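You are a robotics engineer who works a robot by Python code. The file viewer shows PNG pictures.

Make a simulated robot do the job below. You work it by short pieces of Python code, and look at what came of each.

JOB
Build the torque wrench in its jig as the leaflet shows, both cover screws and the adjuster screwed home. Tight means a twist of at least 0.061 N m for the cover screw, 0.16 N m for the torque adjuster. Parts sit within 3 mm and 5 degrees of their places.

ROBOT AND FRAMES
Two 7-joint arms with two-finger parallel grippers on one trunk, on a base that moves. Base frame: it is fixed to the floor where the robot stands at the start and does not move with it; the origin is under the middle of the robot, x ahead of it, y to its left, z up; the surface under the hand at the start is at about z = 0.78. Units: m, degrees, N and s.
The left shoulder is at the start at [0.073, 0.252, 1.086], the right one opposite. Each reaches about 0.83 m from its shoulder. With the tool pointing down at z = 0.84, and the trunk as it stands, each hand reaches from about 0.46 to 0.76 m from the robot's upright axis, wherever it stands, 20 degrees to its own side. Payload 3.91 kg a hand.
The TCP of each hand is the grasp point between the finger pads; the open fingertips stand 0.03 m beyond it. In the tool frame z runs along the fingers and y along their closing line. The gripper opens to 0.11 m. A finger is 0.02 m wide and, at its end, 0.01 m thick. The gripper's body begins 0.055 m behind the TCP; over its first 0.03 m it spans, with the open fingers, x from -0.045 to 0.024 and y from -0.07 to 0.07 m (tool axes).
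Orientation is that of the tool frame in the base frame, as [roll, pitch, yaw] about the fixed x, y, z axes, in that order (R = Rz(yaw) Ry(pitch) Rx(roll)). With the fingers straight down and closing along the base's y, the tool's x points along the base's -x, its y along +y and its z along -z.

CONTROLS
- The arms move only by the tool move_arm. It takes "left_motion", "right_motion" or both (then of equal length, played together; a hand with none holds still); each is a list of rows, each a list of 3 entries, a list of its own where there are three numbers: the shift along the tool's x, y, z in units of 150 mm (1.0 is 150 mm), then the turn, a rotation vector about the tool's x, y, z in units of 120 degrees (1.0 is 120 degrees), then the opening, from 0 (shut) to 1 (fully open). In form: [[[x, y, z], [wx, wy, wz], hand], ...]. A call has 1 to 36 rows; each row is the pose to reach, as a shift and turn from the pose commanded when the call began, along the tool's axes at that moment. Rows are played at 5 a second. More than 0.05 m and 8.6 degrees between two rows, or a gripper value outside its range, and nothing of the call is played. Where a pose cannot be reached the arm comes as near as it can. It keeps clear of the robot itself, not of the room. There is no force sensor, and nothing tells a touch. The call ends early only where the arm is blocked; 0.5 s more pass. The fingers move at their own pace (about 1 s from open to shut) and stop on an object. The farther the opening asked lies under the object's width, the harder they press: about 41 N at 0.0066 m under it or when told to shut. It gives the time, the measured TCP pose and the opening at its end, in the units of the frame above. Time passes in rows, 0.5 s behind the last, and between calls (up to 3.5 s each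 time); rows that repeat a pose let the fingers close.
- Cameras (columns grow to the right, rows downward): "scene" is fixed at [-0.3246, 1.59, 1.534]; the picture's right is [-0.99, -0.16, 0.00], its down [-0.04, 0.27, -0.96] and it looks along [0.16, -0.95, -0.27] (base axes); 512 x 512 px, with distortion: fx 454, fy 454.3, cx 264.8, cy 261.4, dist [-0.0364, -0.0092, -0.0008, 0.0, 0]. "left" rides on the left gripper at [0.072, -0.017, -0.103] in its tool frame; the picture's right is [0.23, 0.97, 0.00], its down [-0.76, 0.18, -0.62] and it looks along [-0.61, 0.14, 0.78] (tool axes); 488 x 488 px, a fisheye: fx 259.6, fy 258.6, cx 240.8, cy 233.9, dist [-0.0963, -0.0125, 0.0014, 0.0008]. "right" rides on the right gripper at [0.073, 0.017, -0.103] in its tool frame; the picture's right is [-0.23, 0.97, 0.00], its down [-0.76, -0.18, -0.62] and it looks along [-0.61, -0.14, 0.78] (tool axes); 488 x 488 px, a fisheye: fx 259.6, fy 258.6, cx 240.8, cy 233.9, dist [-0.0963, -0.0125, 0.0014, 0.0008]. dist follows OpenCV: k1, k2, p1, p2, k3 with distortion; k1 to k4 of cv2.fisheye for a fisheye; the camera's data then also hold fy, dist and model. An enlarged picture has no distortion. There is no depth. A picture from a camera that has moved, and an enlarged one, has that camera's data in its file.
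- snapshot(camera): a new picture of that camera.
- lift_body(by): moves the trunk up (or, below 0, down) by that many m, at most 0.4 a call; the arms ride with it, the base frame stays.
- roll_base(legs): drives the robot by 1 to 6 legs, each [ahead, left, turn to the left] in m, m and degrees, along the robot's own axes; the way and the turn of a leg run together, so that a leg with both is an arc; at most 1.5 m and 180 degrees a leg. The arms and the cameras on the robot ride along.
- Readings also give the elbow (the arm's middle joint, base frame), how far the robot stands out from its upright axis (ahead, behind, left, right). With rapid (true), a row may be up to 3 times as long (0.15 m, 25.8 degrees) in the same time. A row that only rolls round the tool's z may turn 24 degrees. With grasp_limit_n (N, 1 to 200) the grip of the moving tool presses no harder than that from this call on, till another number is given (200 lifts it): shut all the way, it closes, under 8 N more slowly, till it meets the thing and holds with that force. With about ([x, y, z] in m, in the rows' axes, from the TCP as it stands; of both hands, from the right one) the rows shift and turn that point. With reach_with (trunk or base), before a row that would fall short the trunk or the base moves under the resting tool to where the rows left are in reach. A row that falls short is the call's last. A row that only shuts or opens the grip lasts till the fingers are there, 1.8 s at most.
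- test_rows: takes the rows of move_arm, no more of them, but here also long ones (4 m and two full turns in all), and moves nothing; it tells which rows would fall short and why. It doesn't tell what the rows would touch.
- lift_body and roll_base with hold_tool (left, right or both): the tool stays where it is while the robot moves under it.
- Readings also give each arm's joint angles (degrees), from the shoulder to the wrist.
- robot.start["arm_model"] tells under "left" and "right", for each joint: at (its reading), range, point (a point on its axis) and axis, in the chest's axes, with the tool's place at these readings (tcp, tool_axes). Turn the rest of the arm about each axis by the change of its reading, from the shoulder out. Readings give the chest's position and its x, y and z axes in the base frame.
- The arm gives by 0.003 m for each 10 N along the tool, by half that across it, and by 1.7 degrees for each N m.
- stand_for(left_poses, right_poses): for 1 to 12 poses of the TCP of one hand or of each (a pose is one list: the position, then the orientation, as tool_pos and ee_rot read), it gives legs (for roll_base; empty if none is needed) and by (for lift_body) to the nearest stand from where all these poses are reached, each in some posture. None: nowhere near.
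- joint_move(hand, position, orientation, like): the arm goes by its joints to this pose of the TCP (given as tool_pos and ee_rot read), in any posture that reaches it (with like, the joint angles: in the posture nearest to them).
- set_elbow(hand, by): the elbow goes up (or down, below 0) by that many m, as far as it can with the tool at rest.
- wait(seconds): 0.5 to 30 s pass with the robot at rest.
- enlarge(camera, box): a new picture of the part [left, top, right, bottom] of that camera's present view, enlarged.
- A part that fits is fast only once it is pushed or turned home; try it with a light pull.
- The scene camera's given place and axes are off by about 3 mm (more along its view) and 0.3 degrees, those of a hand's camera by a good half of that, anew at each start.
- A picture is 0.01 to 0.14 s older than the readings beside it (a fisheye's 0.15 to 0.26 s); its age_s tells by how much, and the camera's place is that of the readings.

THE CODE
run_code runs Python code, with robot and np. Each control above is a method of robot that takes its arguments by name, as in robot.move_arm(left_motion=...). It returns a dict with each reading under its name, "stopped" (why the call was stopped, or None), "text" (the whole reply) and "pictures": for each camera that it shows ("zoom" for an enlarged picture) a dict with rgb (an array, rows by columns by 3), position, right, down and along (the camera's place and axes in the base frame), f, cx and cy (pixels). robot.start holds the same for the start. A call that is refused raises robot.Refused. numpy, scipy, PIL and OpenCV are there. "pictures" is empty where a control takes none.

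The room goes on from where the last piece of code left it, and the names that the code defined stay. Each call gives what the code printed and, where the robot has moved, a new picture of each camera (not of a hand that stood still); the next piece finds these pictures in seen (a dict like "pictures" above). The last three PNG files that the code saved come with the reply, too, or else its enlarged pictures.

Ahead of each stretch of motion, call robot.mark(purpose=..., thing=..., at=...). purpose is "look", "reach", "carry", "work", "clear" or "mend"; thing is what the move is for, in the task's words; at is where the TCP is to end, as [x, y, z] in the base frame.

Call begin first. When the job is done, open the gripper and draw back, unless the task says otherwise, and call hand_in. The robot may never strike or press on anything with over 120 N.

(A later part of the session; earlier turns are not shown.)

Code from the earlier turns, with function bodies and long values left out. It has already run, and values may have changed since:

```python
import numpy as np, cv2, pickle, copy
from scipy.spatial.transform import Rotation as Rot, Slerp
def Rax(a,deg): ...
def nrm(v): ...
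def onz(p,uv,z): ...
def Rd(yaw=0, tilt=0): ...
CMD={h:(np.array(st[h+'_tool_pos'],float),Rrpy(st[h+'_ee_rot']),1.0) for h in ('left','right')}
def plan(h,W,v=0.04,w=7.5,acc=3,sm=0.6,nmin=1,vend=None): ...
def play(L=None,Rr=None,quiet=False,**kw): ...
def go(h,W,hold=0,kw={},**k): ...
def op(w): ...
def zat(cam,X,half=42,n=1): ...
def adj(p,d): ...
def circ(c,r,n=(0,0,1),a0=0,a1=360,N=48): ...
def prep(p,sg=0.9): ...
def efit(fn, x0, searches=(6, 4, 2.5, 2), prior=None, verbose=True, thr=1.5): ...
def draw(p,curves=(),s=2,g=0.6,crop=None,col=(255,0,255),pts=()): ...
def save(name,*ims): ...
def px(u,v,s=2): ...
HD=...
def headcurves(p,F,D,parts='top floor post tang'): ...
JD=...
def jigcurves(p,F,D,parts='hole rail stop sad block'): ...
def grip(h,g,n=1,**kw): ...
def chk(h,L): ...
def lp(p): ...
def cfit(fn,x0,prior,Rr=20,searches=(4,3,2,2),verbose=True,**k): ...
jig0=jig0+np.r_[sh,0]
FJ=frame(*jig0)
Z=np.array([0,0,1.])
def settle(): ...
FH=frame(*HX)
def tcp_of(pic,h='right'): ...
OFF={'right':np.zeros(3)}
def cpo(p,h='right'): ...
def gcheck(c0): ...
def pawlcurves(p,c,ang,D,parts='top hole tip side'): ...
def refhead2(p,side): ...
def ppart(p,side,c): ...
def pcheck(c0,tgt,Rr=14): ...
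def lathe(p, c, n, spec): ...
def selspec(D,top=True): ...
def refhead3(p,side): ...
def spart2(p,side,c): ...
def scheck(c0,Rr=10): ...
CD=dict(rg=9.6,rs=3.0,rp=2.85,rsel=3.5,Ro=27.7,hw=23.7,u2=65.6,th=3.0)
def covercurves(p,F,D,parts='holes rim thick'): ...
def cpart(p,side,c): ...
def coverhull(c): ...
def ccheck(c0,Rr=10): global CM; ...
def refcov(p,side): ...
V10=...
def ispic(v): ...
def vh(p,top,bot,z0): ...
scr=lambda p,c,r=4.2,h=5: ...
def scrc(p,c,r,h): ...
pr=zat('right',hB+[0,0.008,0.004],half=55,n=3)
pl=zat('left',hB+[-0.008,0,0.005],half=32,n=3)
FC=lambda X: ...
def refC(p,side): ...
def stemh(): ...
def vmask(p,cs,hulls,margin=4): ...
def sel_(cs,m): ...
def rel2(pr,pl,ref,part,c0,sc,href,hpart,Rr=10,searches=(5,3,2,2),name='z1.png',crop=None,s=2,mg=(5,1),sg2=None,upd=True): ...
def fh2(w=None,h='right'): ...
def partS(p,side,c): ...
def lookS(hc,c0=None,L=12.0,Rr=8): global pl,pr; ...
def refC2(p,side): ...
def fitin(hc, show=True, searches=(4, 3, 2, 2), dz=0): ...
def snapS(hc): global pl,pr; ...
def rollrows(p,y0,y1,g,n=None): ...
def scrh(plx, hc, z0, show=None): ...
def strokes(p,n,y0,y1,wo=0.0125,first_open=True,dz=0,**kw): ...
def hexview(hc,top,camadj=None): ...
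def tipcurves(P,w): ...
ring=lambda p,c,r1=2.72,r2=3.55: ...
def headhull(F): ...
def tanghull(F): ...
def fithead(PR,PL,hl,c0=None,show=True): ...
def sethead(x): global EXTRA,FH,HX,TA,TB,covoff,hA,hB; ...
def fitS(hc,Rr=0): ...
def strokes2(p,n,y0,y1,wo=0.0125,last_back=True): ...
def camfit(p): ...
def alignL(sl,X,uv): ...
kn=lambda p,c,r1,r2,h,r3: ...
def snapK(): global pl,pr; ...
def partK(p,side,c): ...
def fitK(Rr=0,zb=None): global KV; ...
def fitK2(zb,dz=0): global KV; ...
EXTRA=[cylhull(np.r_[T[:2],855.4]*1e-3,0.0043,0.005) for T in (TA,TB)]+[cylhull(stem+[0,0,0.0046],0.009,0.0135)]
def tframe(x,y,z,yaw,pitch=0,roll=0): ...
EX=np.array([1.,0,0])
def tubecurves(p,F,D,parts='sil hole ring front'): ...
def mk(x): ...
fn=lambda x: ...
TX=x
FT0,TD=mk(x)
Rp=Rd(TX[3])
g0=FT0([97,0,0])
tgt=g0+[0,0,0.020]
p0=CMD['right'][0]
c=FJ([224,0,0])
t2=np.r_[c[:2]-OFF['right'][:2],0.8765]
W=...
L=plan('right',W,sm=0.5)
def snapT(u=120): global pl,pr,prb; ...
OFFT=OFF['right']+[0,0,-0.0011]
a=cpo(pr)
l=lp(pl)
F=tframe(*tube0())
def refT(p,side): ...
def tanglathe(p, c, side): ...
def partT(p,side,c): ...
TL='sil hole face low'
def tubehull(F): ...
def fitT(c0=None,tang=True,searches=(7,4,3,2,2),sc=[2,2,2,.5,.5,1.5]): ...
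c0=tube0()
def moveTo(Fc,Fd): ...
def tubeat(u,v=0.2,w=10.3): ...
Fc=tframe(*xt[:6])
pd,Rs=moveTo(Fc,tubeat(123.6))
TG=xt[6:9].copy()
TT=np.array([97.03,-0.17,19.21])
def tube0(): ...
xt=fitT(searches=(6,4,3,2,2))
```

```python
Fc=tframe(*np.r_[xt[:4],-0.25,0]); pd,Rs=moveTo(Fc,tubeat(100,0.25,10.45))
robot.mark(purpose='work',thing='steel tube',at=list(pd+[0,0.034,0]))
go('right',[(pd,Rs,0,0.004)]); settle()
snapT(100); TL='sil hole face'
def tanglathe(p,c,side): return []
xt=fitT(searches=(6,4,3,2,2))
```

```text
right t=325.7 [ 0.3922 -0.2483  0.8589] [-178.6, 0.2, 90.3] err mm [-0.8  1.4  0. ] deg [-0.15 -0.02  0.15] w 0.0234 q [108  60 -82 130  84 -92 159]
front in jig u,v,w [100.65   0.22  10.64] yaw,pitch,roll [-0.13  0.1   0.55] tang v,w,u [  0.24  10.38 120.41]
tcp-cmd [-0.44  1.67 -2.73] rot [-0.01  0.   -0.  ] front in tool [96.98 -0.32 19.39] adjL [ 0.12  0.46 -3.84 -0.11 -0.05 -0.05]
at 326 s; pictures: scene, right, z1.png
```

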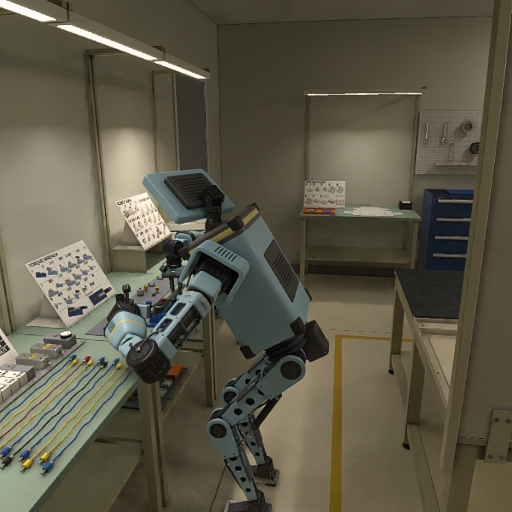

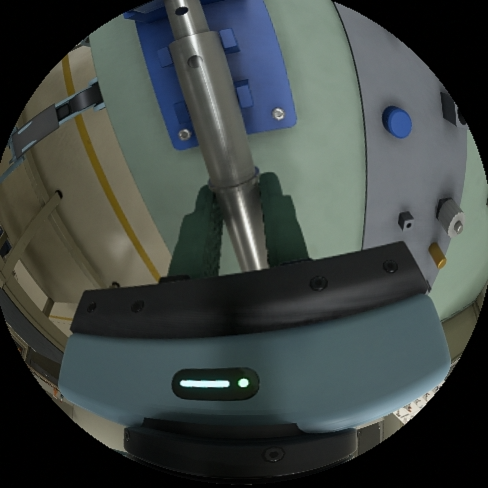

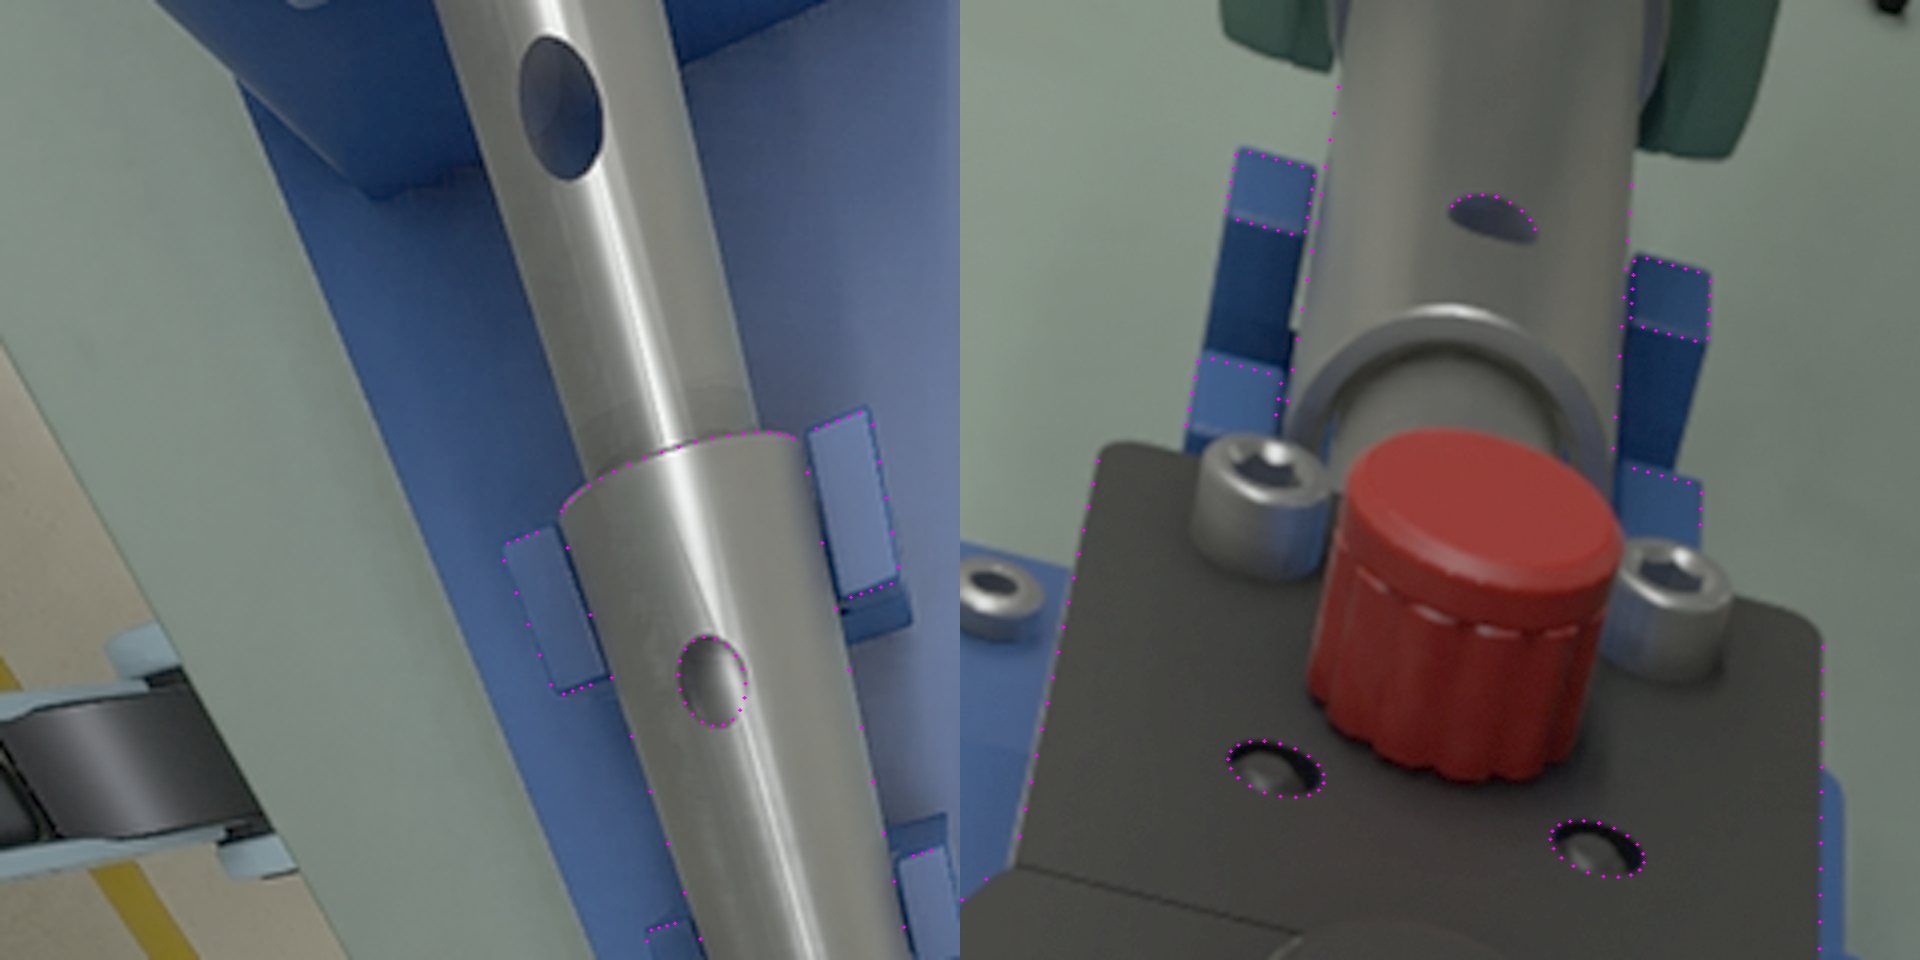

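```python
d=FJ([69.6,0,0])-FJ([100.65,0,0]); p0=CMD['right'][0]
L=plan('right',[(p0+d+[0,0,-0.0002],Rs,0,0.005)]); chk('right',L); play(None,L); settle()
def snapH():
    global pr,pl,ph
    pr=zat('right',FJ([85,0,15]),half=55,n=3); ph=zat('right',FJ([83,0,22]),half=20,n=3); pl=zat('left',FJ([110,0,15]),half=28,n=4)
snapH(); TL='sil hole'
xt=fitT(searches=(6,4,3,2,2))
save('z2.png',draw(ph,s=2),draw(pr,s=2))
```

```text
right t=328.3 [ 0.3929 -0.2188  0.8596] [-178.5, 0.2, 90.1] err mm [ 0.1 -0.2  0.9] deg [-0.15  0.08 -0.05] w 0.0234 q [108  55 -82 130  84 -93 164]
front in jig u,v,w [70.21  0.75 11.46] yaw,pitch,roll [-0.06  0.01  0.15] tang v,w,u [  0.24  10.38 120.41]
tcp-cmd [-0.01  1.23 -2.69] rot [-0.01 -0.01  0.  ] front in tool [96.81 -0.24 18.41] adjL [ 0.34  0.74 -4.25 -0.11 -0.04 -0.04]
at 329 s; pictures: scene, right, z1.png, z2.png
```

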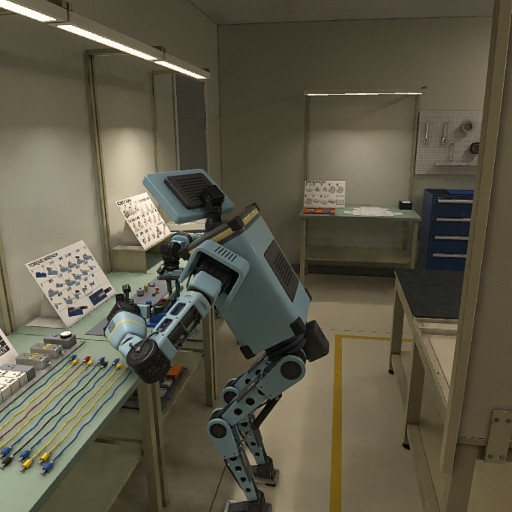

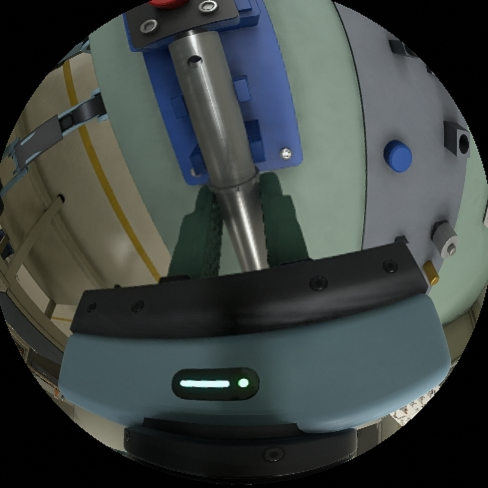

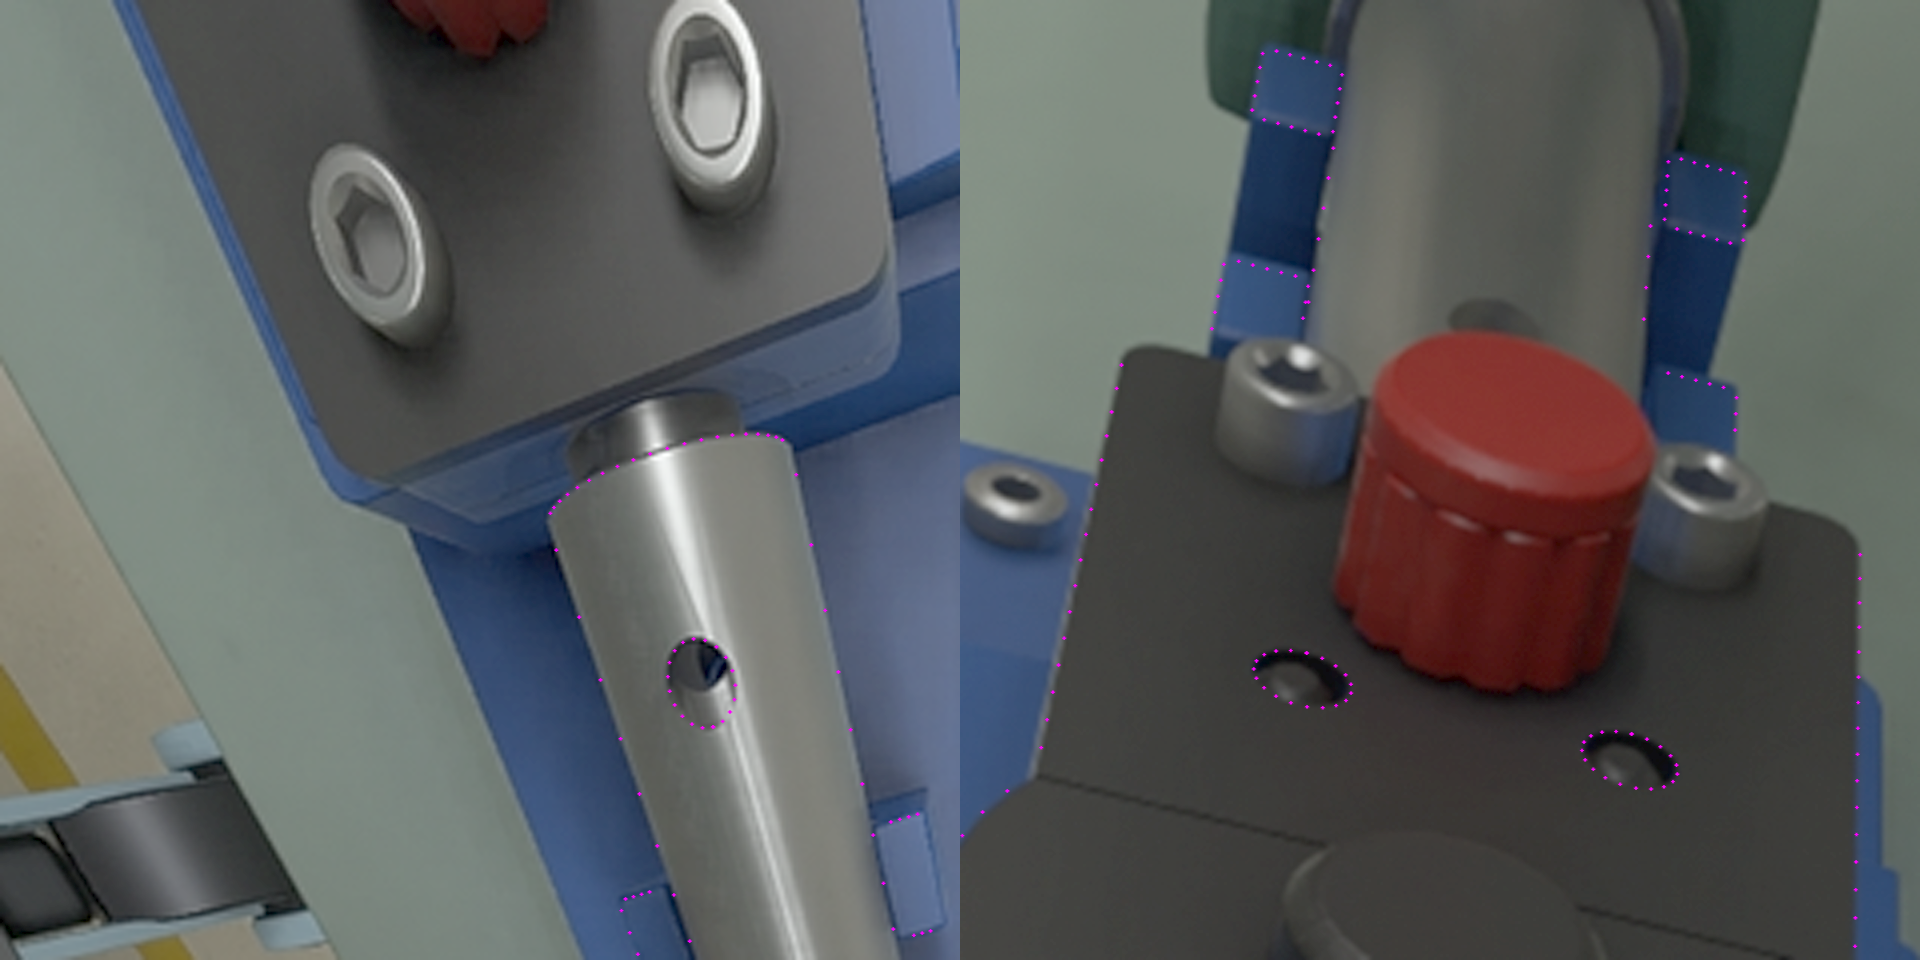

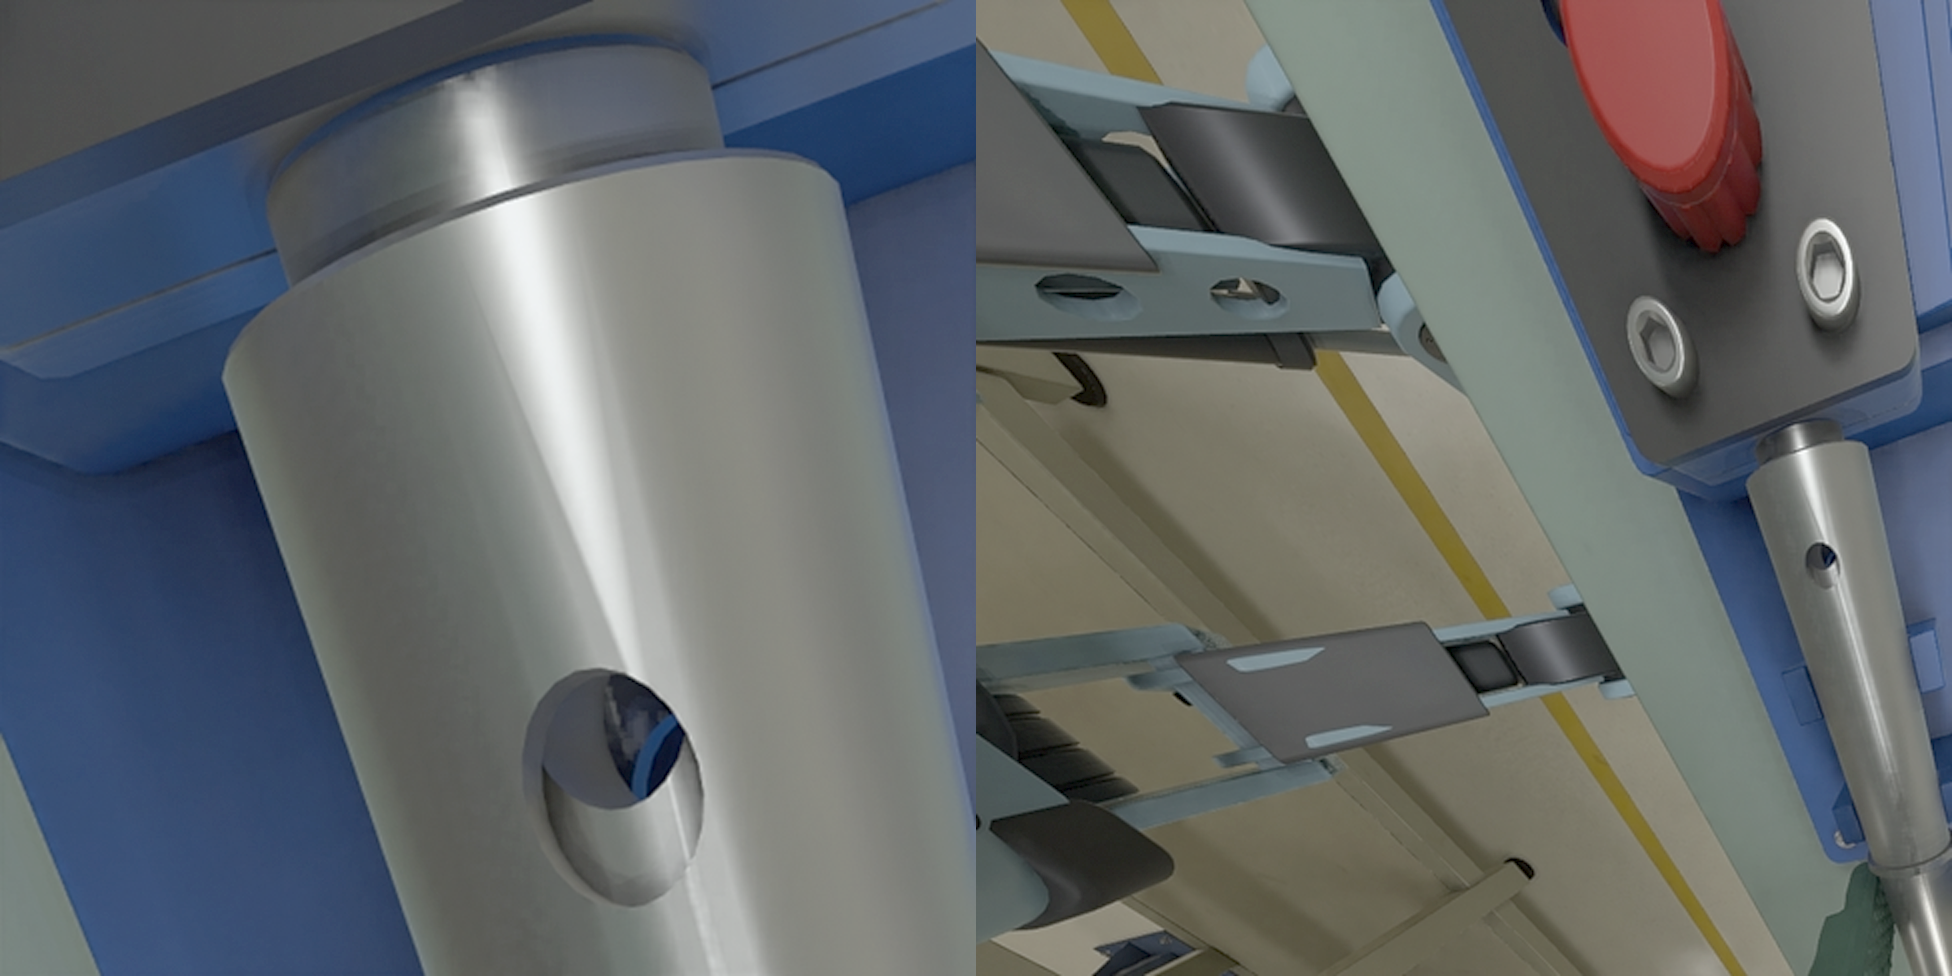

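```python
def holefit(ph,u0,du0,a0=-70,a1=70,show='z1.png',gap=None):
    a=cpo(ph); a['_g']=prep(ph)
    def cur(x):
        F=tframe(*(FJ([x[0],x[1],10.45])*1000),jig0[3],0,x[2]); cs=tubecurves(a,F,TD,'sil hole front')
        Ft=tframe(*(FJ([x[0],x[1],10.45])*1000),jig0[3])
        h=circ([TD['uh']-x[3],x[4],0],3.14,N=16,a0=a0,a1=a1); h[:,2]=np.sqrt(8.36**2-h[:,1]**2); cs.append(Ft(h))
        return cs
    x0=np.r_[u0,0.4,0,du0,0]
    x=cfit(lambda x:[(a,cur(x))],x0,lambda y:(y-x0)/[2,2,2,1,.5],Rr=12,searches=(6,4,3,2))
    save(show,draw(a,cur(x))); return x,a
xx,a=holefit(ph,70.2,2.4,-60,60)
root=onz(a,px(478,62),0.8365+0.0084); fr=onz(a,px(508,192),0.8365+0.0117); print('gap',(root-fr)[1]*1000)
```

```text
shifts [array([ 1., -6.])]
fit [69.97  0.65 -0.3   2.56 -0.21] 
 sd [0.01 0.06 0.44 0.03 0.07] medres 0.03
gap 3.649904419498598
at 329 s; pictures: z1.png
```

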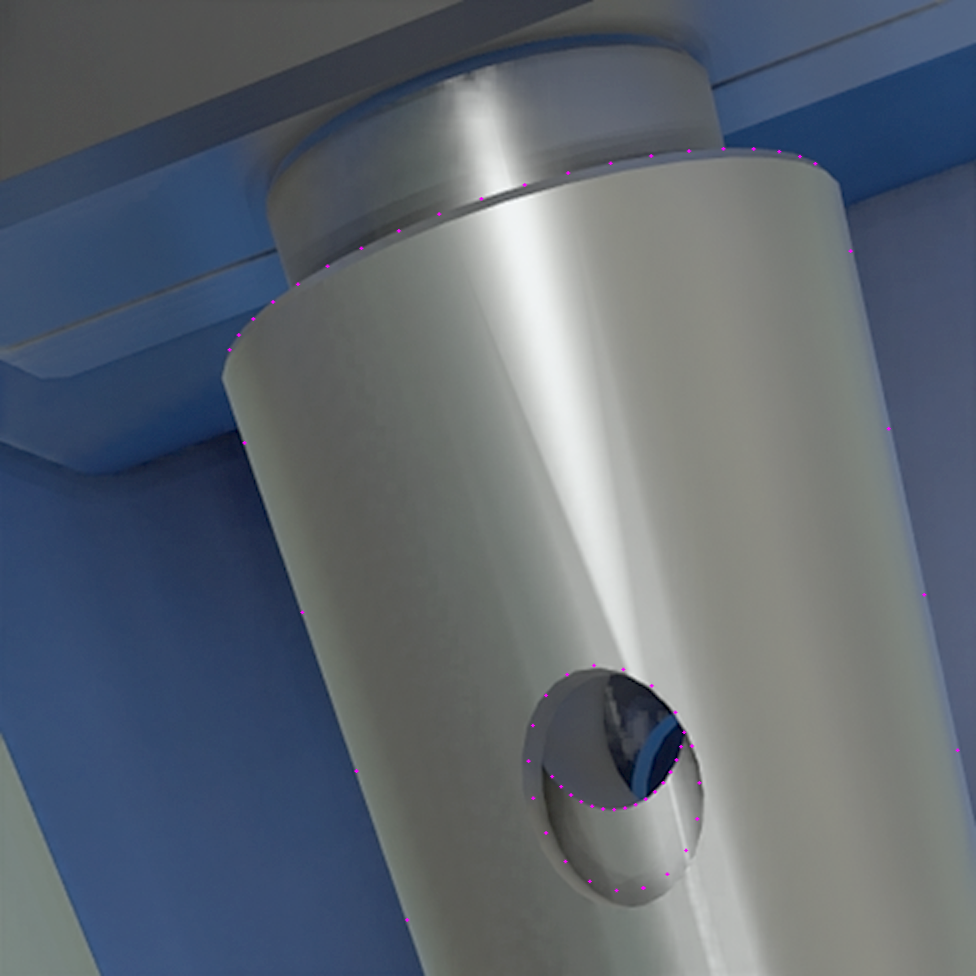

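```python
def holefit(ph,u0,du0,a0=-70,a1=70,show='z1.png',Rr=12,w=10.45):
    a=cpo(ph); a['_g']=prep(ph)
    def cur(x):
        D=dict(TD,rh=x[5],uh=x[6])
        F=tframe(*(FJ([x[0],x[1],w])*1000),jig0[3],0,x[2]); cs=tubecurves(a,F,D,'sil hole front')
        Ft=tframe(*(FJ([x[0],x[1],w])*1000),jig0[3])
        h=circ([x[6]-x[3],x[4],0],x[5],N=16,a0=a0,a1=a1); h[:,2]=np.sqrt(8.36**2-h[:,1]**2); cs.append(Ft(h))
        return cs
    x0=np.r_[u0,0.6,0,du0,0,3.3,15.15]
    x=cfit(lambda x:[(a,cur(x))],x0,lambda y:(y-x0)/[2,2,2,1,.5,.2,.3],Rr=Rr,searches=(6,4,3,2))
    save(show,draw(a,cur(x))); return x,a
xx,a=holefit(ph,70.0,2.8,-60,60,show='z2.png')
d=FJ([0,0,0])-FJ([xx[3],0.2,0]); p0=CMD['right'][0]
go('right',[(p0+d+[0,0,-0.0007],Rs,0,0.0015)]); settle(); snapH()
save('z1.png',draw(ph,s=2))
```

```text
shifts [array([ 0., -1.])]
fit [69.97  0.65  0.56  3.09 -0.23  3.38 15.22] 
 sd [0.01 0.05 0.31 0.05 0.09 0.02 0.03] medres 0.06
right t=330.0 [ 0.3927 -0.2149  0.8593] [-178.6, 0.3, 90.2] err mm [0.2 0.7 1.3] deg [-0.25 -0.02  0.05] w 0.0234 q [108  54 -82 130  84 -93 165]
at 331 s; pictures: scene, right, z2.png, z1.png
```

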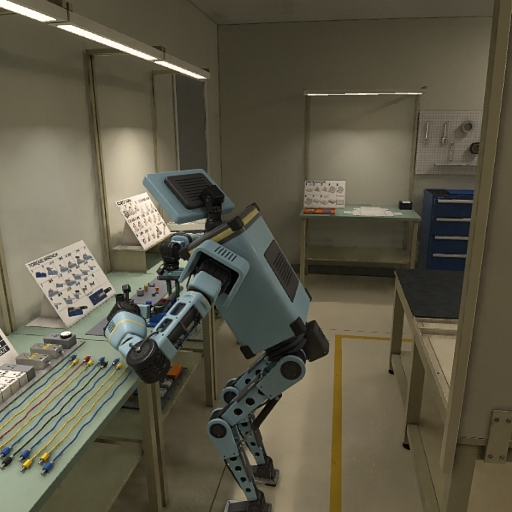

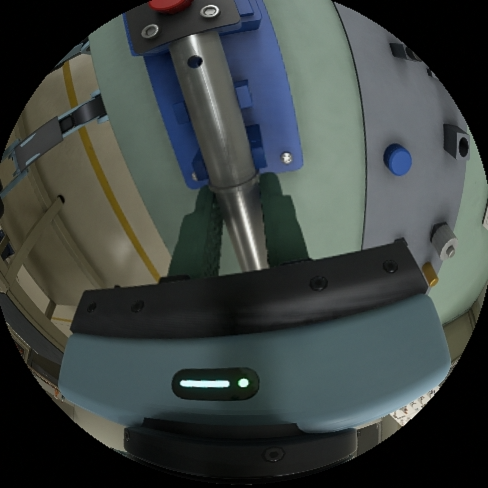

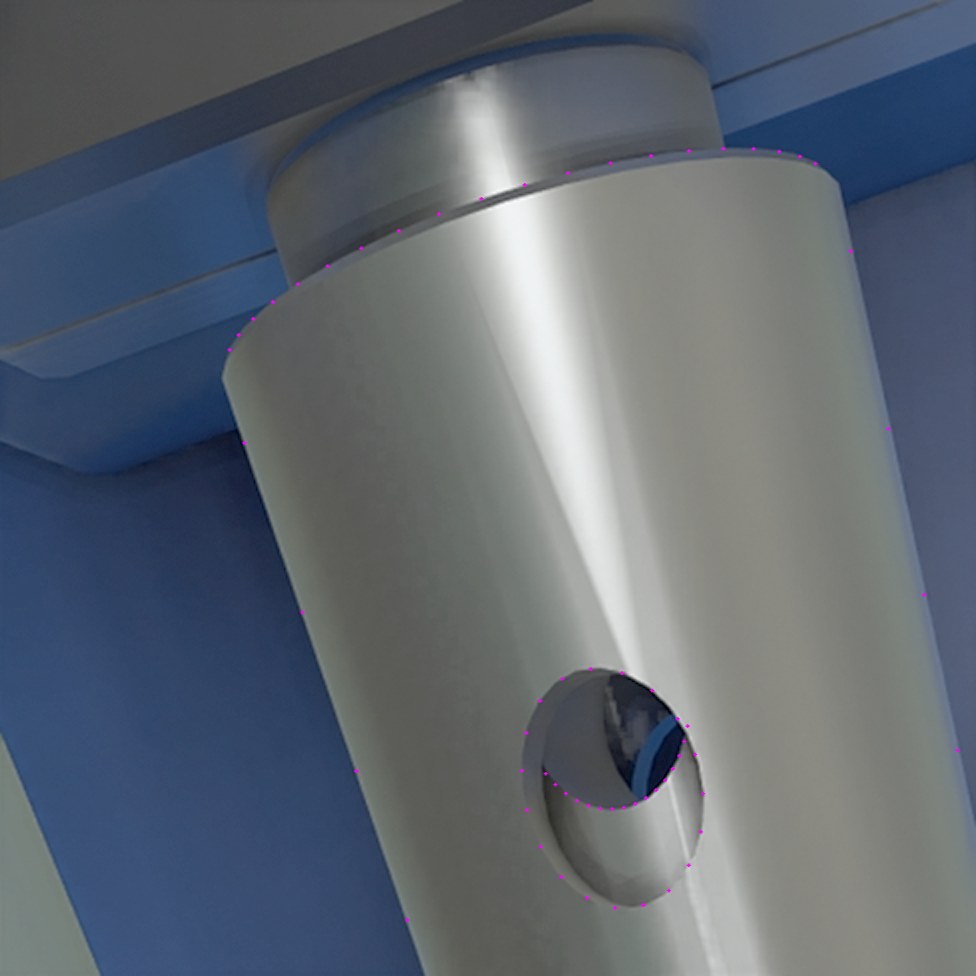

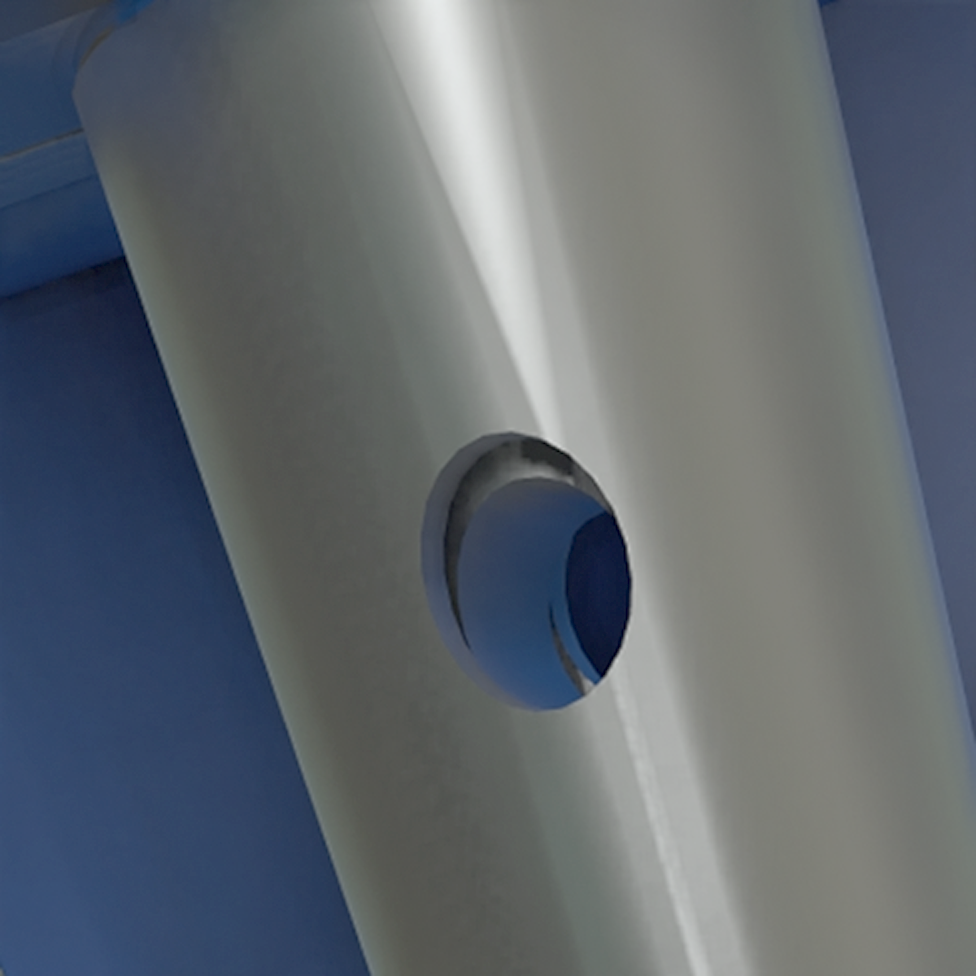

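```python
TD['rh']=3.38; TD['uh']=15.2
def holefit(ph,u0,du0,a0=-70,a1=70,show='z1.png',Rr=12,w=10.45,front=False):
    a=cpo(ph); a['_g']=prep(ph)
    def cur(x):
        F=tframe(*(FJ([x[0],x[1],w])*1000),jig0[3],0,x[2]); cs=tubecurves(a,F,TD,'sil hole')
        Ft=tframe(*(FJ([x[0],x[1],w])*1000),jig0[3])
        h=circ([TD['uh']-x[3],x[4],0],x[5],N=24,a0=a0,a1=a1); h[:,2]=np.sqrt(8.36**2-h[:,1]**2); cs.append(Ft(h))
        h=circ([TD['uh'],0,0],TD['rh'],N=12,a0=190,a1=290); h[:,2]=np.sqrt(x[6]**2-h[:,1]**2); cs.append(F(h))
        return cs
    x0=np.r_[u0,0.6,0,du0,0,3.14,8.8]
    x=cfit(lambda x:[(a,cur(x))],x0,lambda y:(y-x0)/[2,2,2,1,.5,.1,.3],Rr=Rr,searches=(6,4,3,2))
    save(show,draw(a,cur(x))); return x,a
xx,a=holefit(ph,66.6,-0.6,130,300,Rr=25)
```

```text
shifts [array([1., 8.])]
fit [66.97  0.61  0.68 -0.62 -0.25  3.15  8.89] 
 sd [0.03 0.03 0.21 0.08 0.05 0.06 0.13] medres 0.06
at 331 s; pictures: z1.png
```

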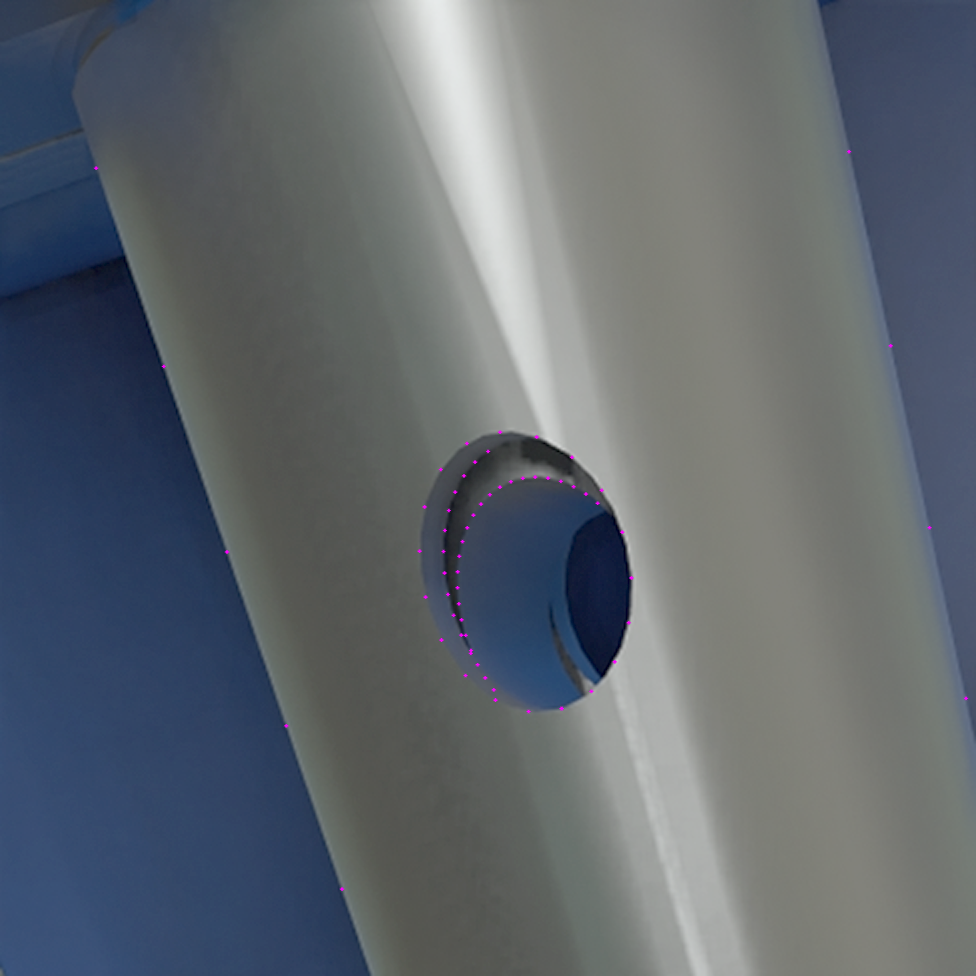

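```python
p0=CMD['right'][0]
go('right',[(p0+[0,-0.0006,-0.0003],Rs,0,0.001)]); settle(); snapH()
xx,a=holefit(ph,66.97,-0.2,130,300,Rr=25)
```

```text
right t=331.0 [ 0.3927 -0.2149  0.8593] [-178.6, 0.3, 90.2] err mm [0.2 1.3 1.6] deg [-0.25 -0.02  0.05] w 0.0234 q [108  54 -82 130  84 -93 165]
shifts [array([ 3., 13.])]
fit [67.58  0.66  0.74 -0.36 -0.17  3.18  8.82] 
 sd [0.03 0.04 0.28 0.09 0.09 0.07 0.14] medres 0.07
at 332 s; pictures: scene, z1.png
```

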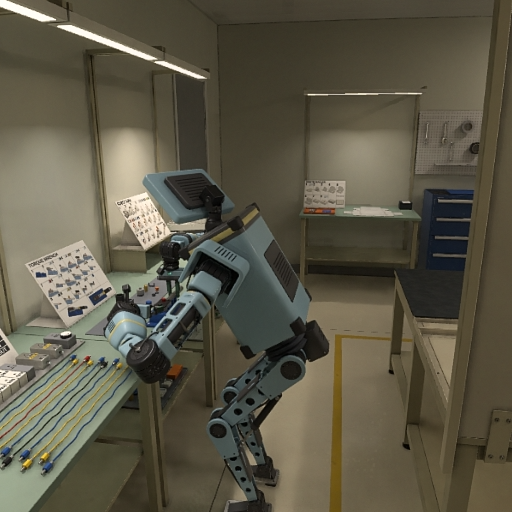

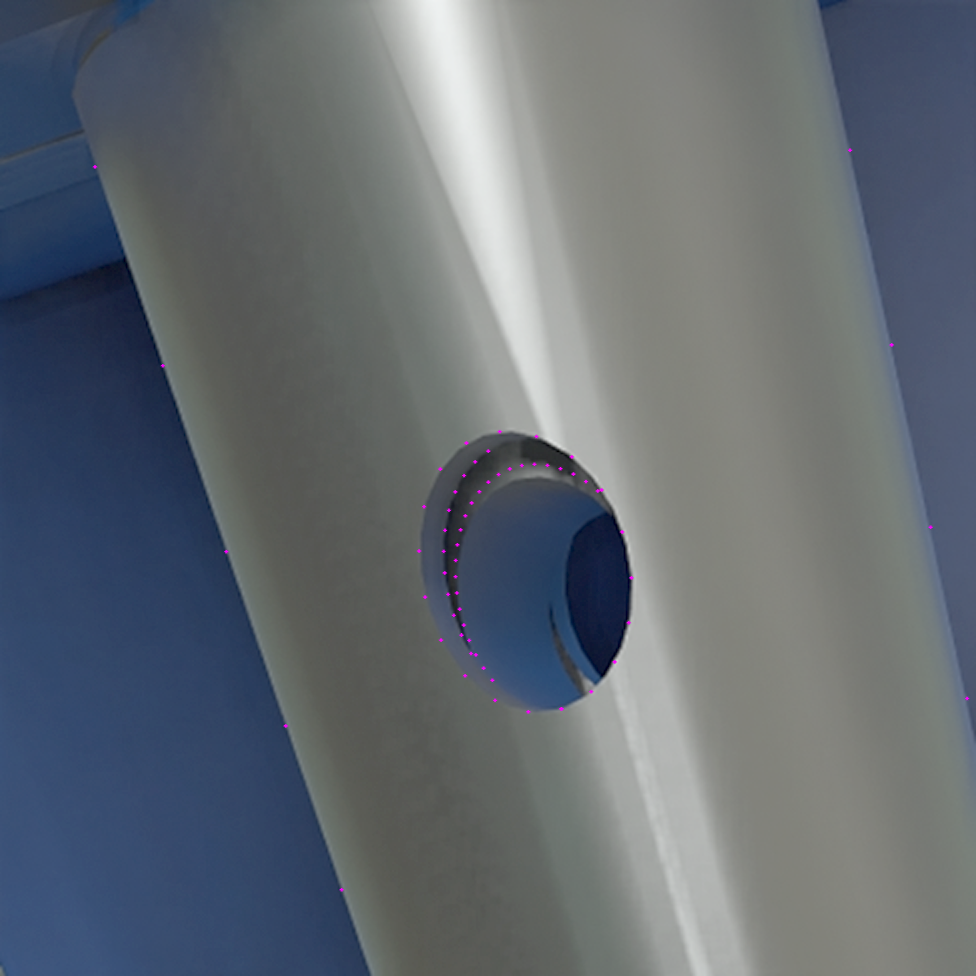

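```python
p0=CMD['right'][0]
go('right',[(p0+[0,-0.0008,0],Rs,0,0.001)]); settle(); snapH()
xx,a=holefit(ph,68.0,-0.45,130,300,Rr=30)
save('z1.png',draw(ph,s=2),cv2.imread('z1.png')[...,::-1])
```

```text
right t=332.0 [ 0.3927 -0.2154  0.8593] [-178.5, 0.0, 90.2] err mm [0.2 1.6 1.6] deg [0.05 0.08 0.05] w 0.0234 q [108  54 -82 130  84 -93 165]
shifts [array([2., 7.])]
fit [68.35  0.61  0.65 -0.11 -0.2   3.14  8.71] 
 sd [0.03 0.05 0.32 0.06 0.07 0.04 0.15] medres 0.07
at 333 s; pictures: scene, z1.png
```

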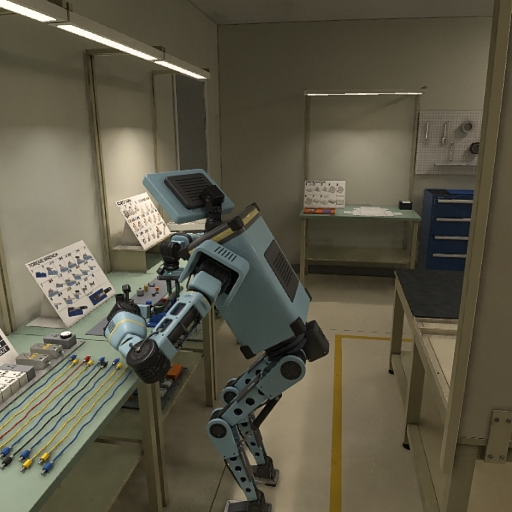

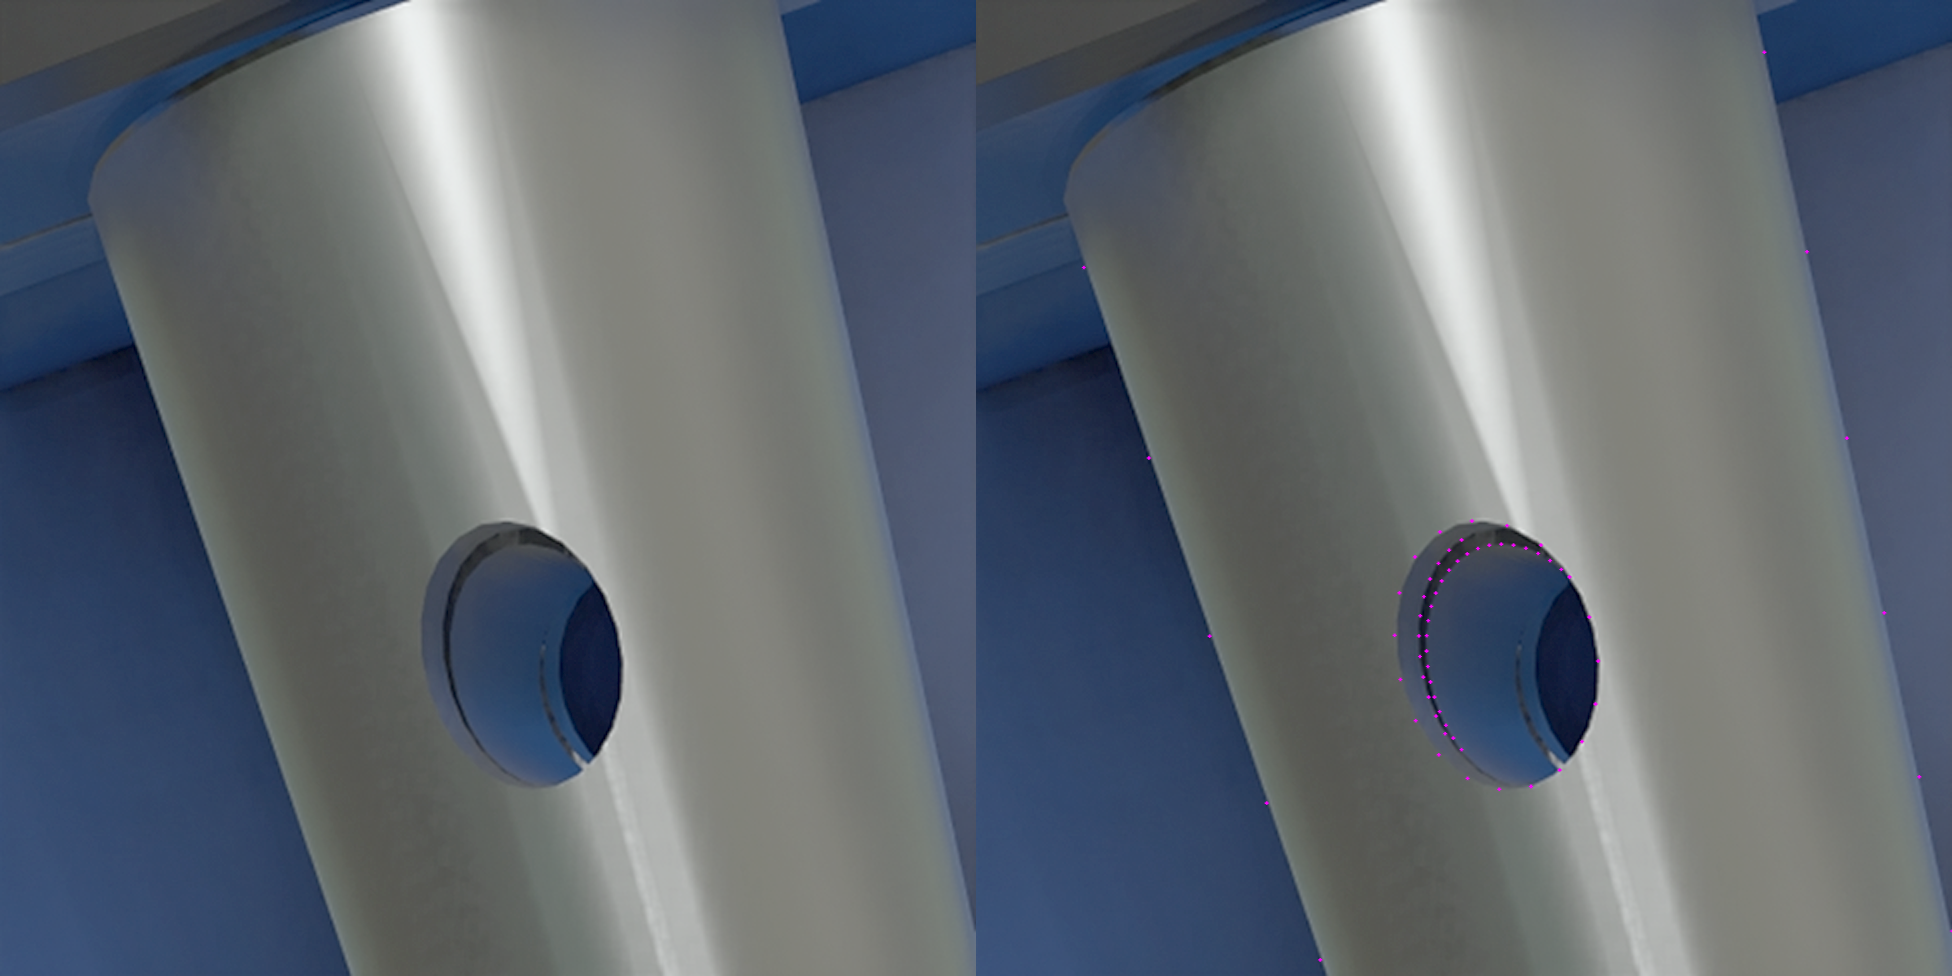

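```python
robot.mark(purpose='clear',thing='steel tube',at=list(CMD['right'][0]+[0,0,0.03]))
grip('right',op(0.031)); settle(); snapH()
save('z2.png',draw(ph,s=2),draw(V10['pin'],s=2))
```

```text
right t=333.1 [ 0.3936 -0.2158  0.8588] [-178.5, 0.0, 90.3] err mm [1.1 1.2 1.1] deg [0.05 0.08 0.15] w 0.0315 q [108  54 -82 130  84 -93 165]
at 334 s; pictures: scene, right, z2.png
```

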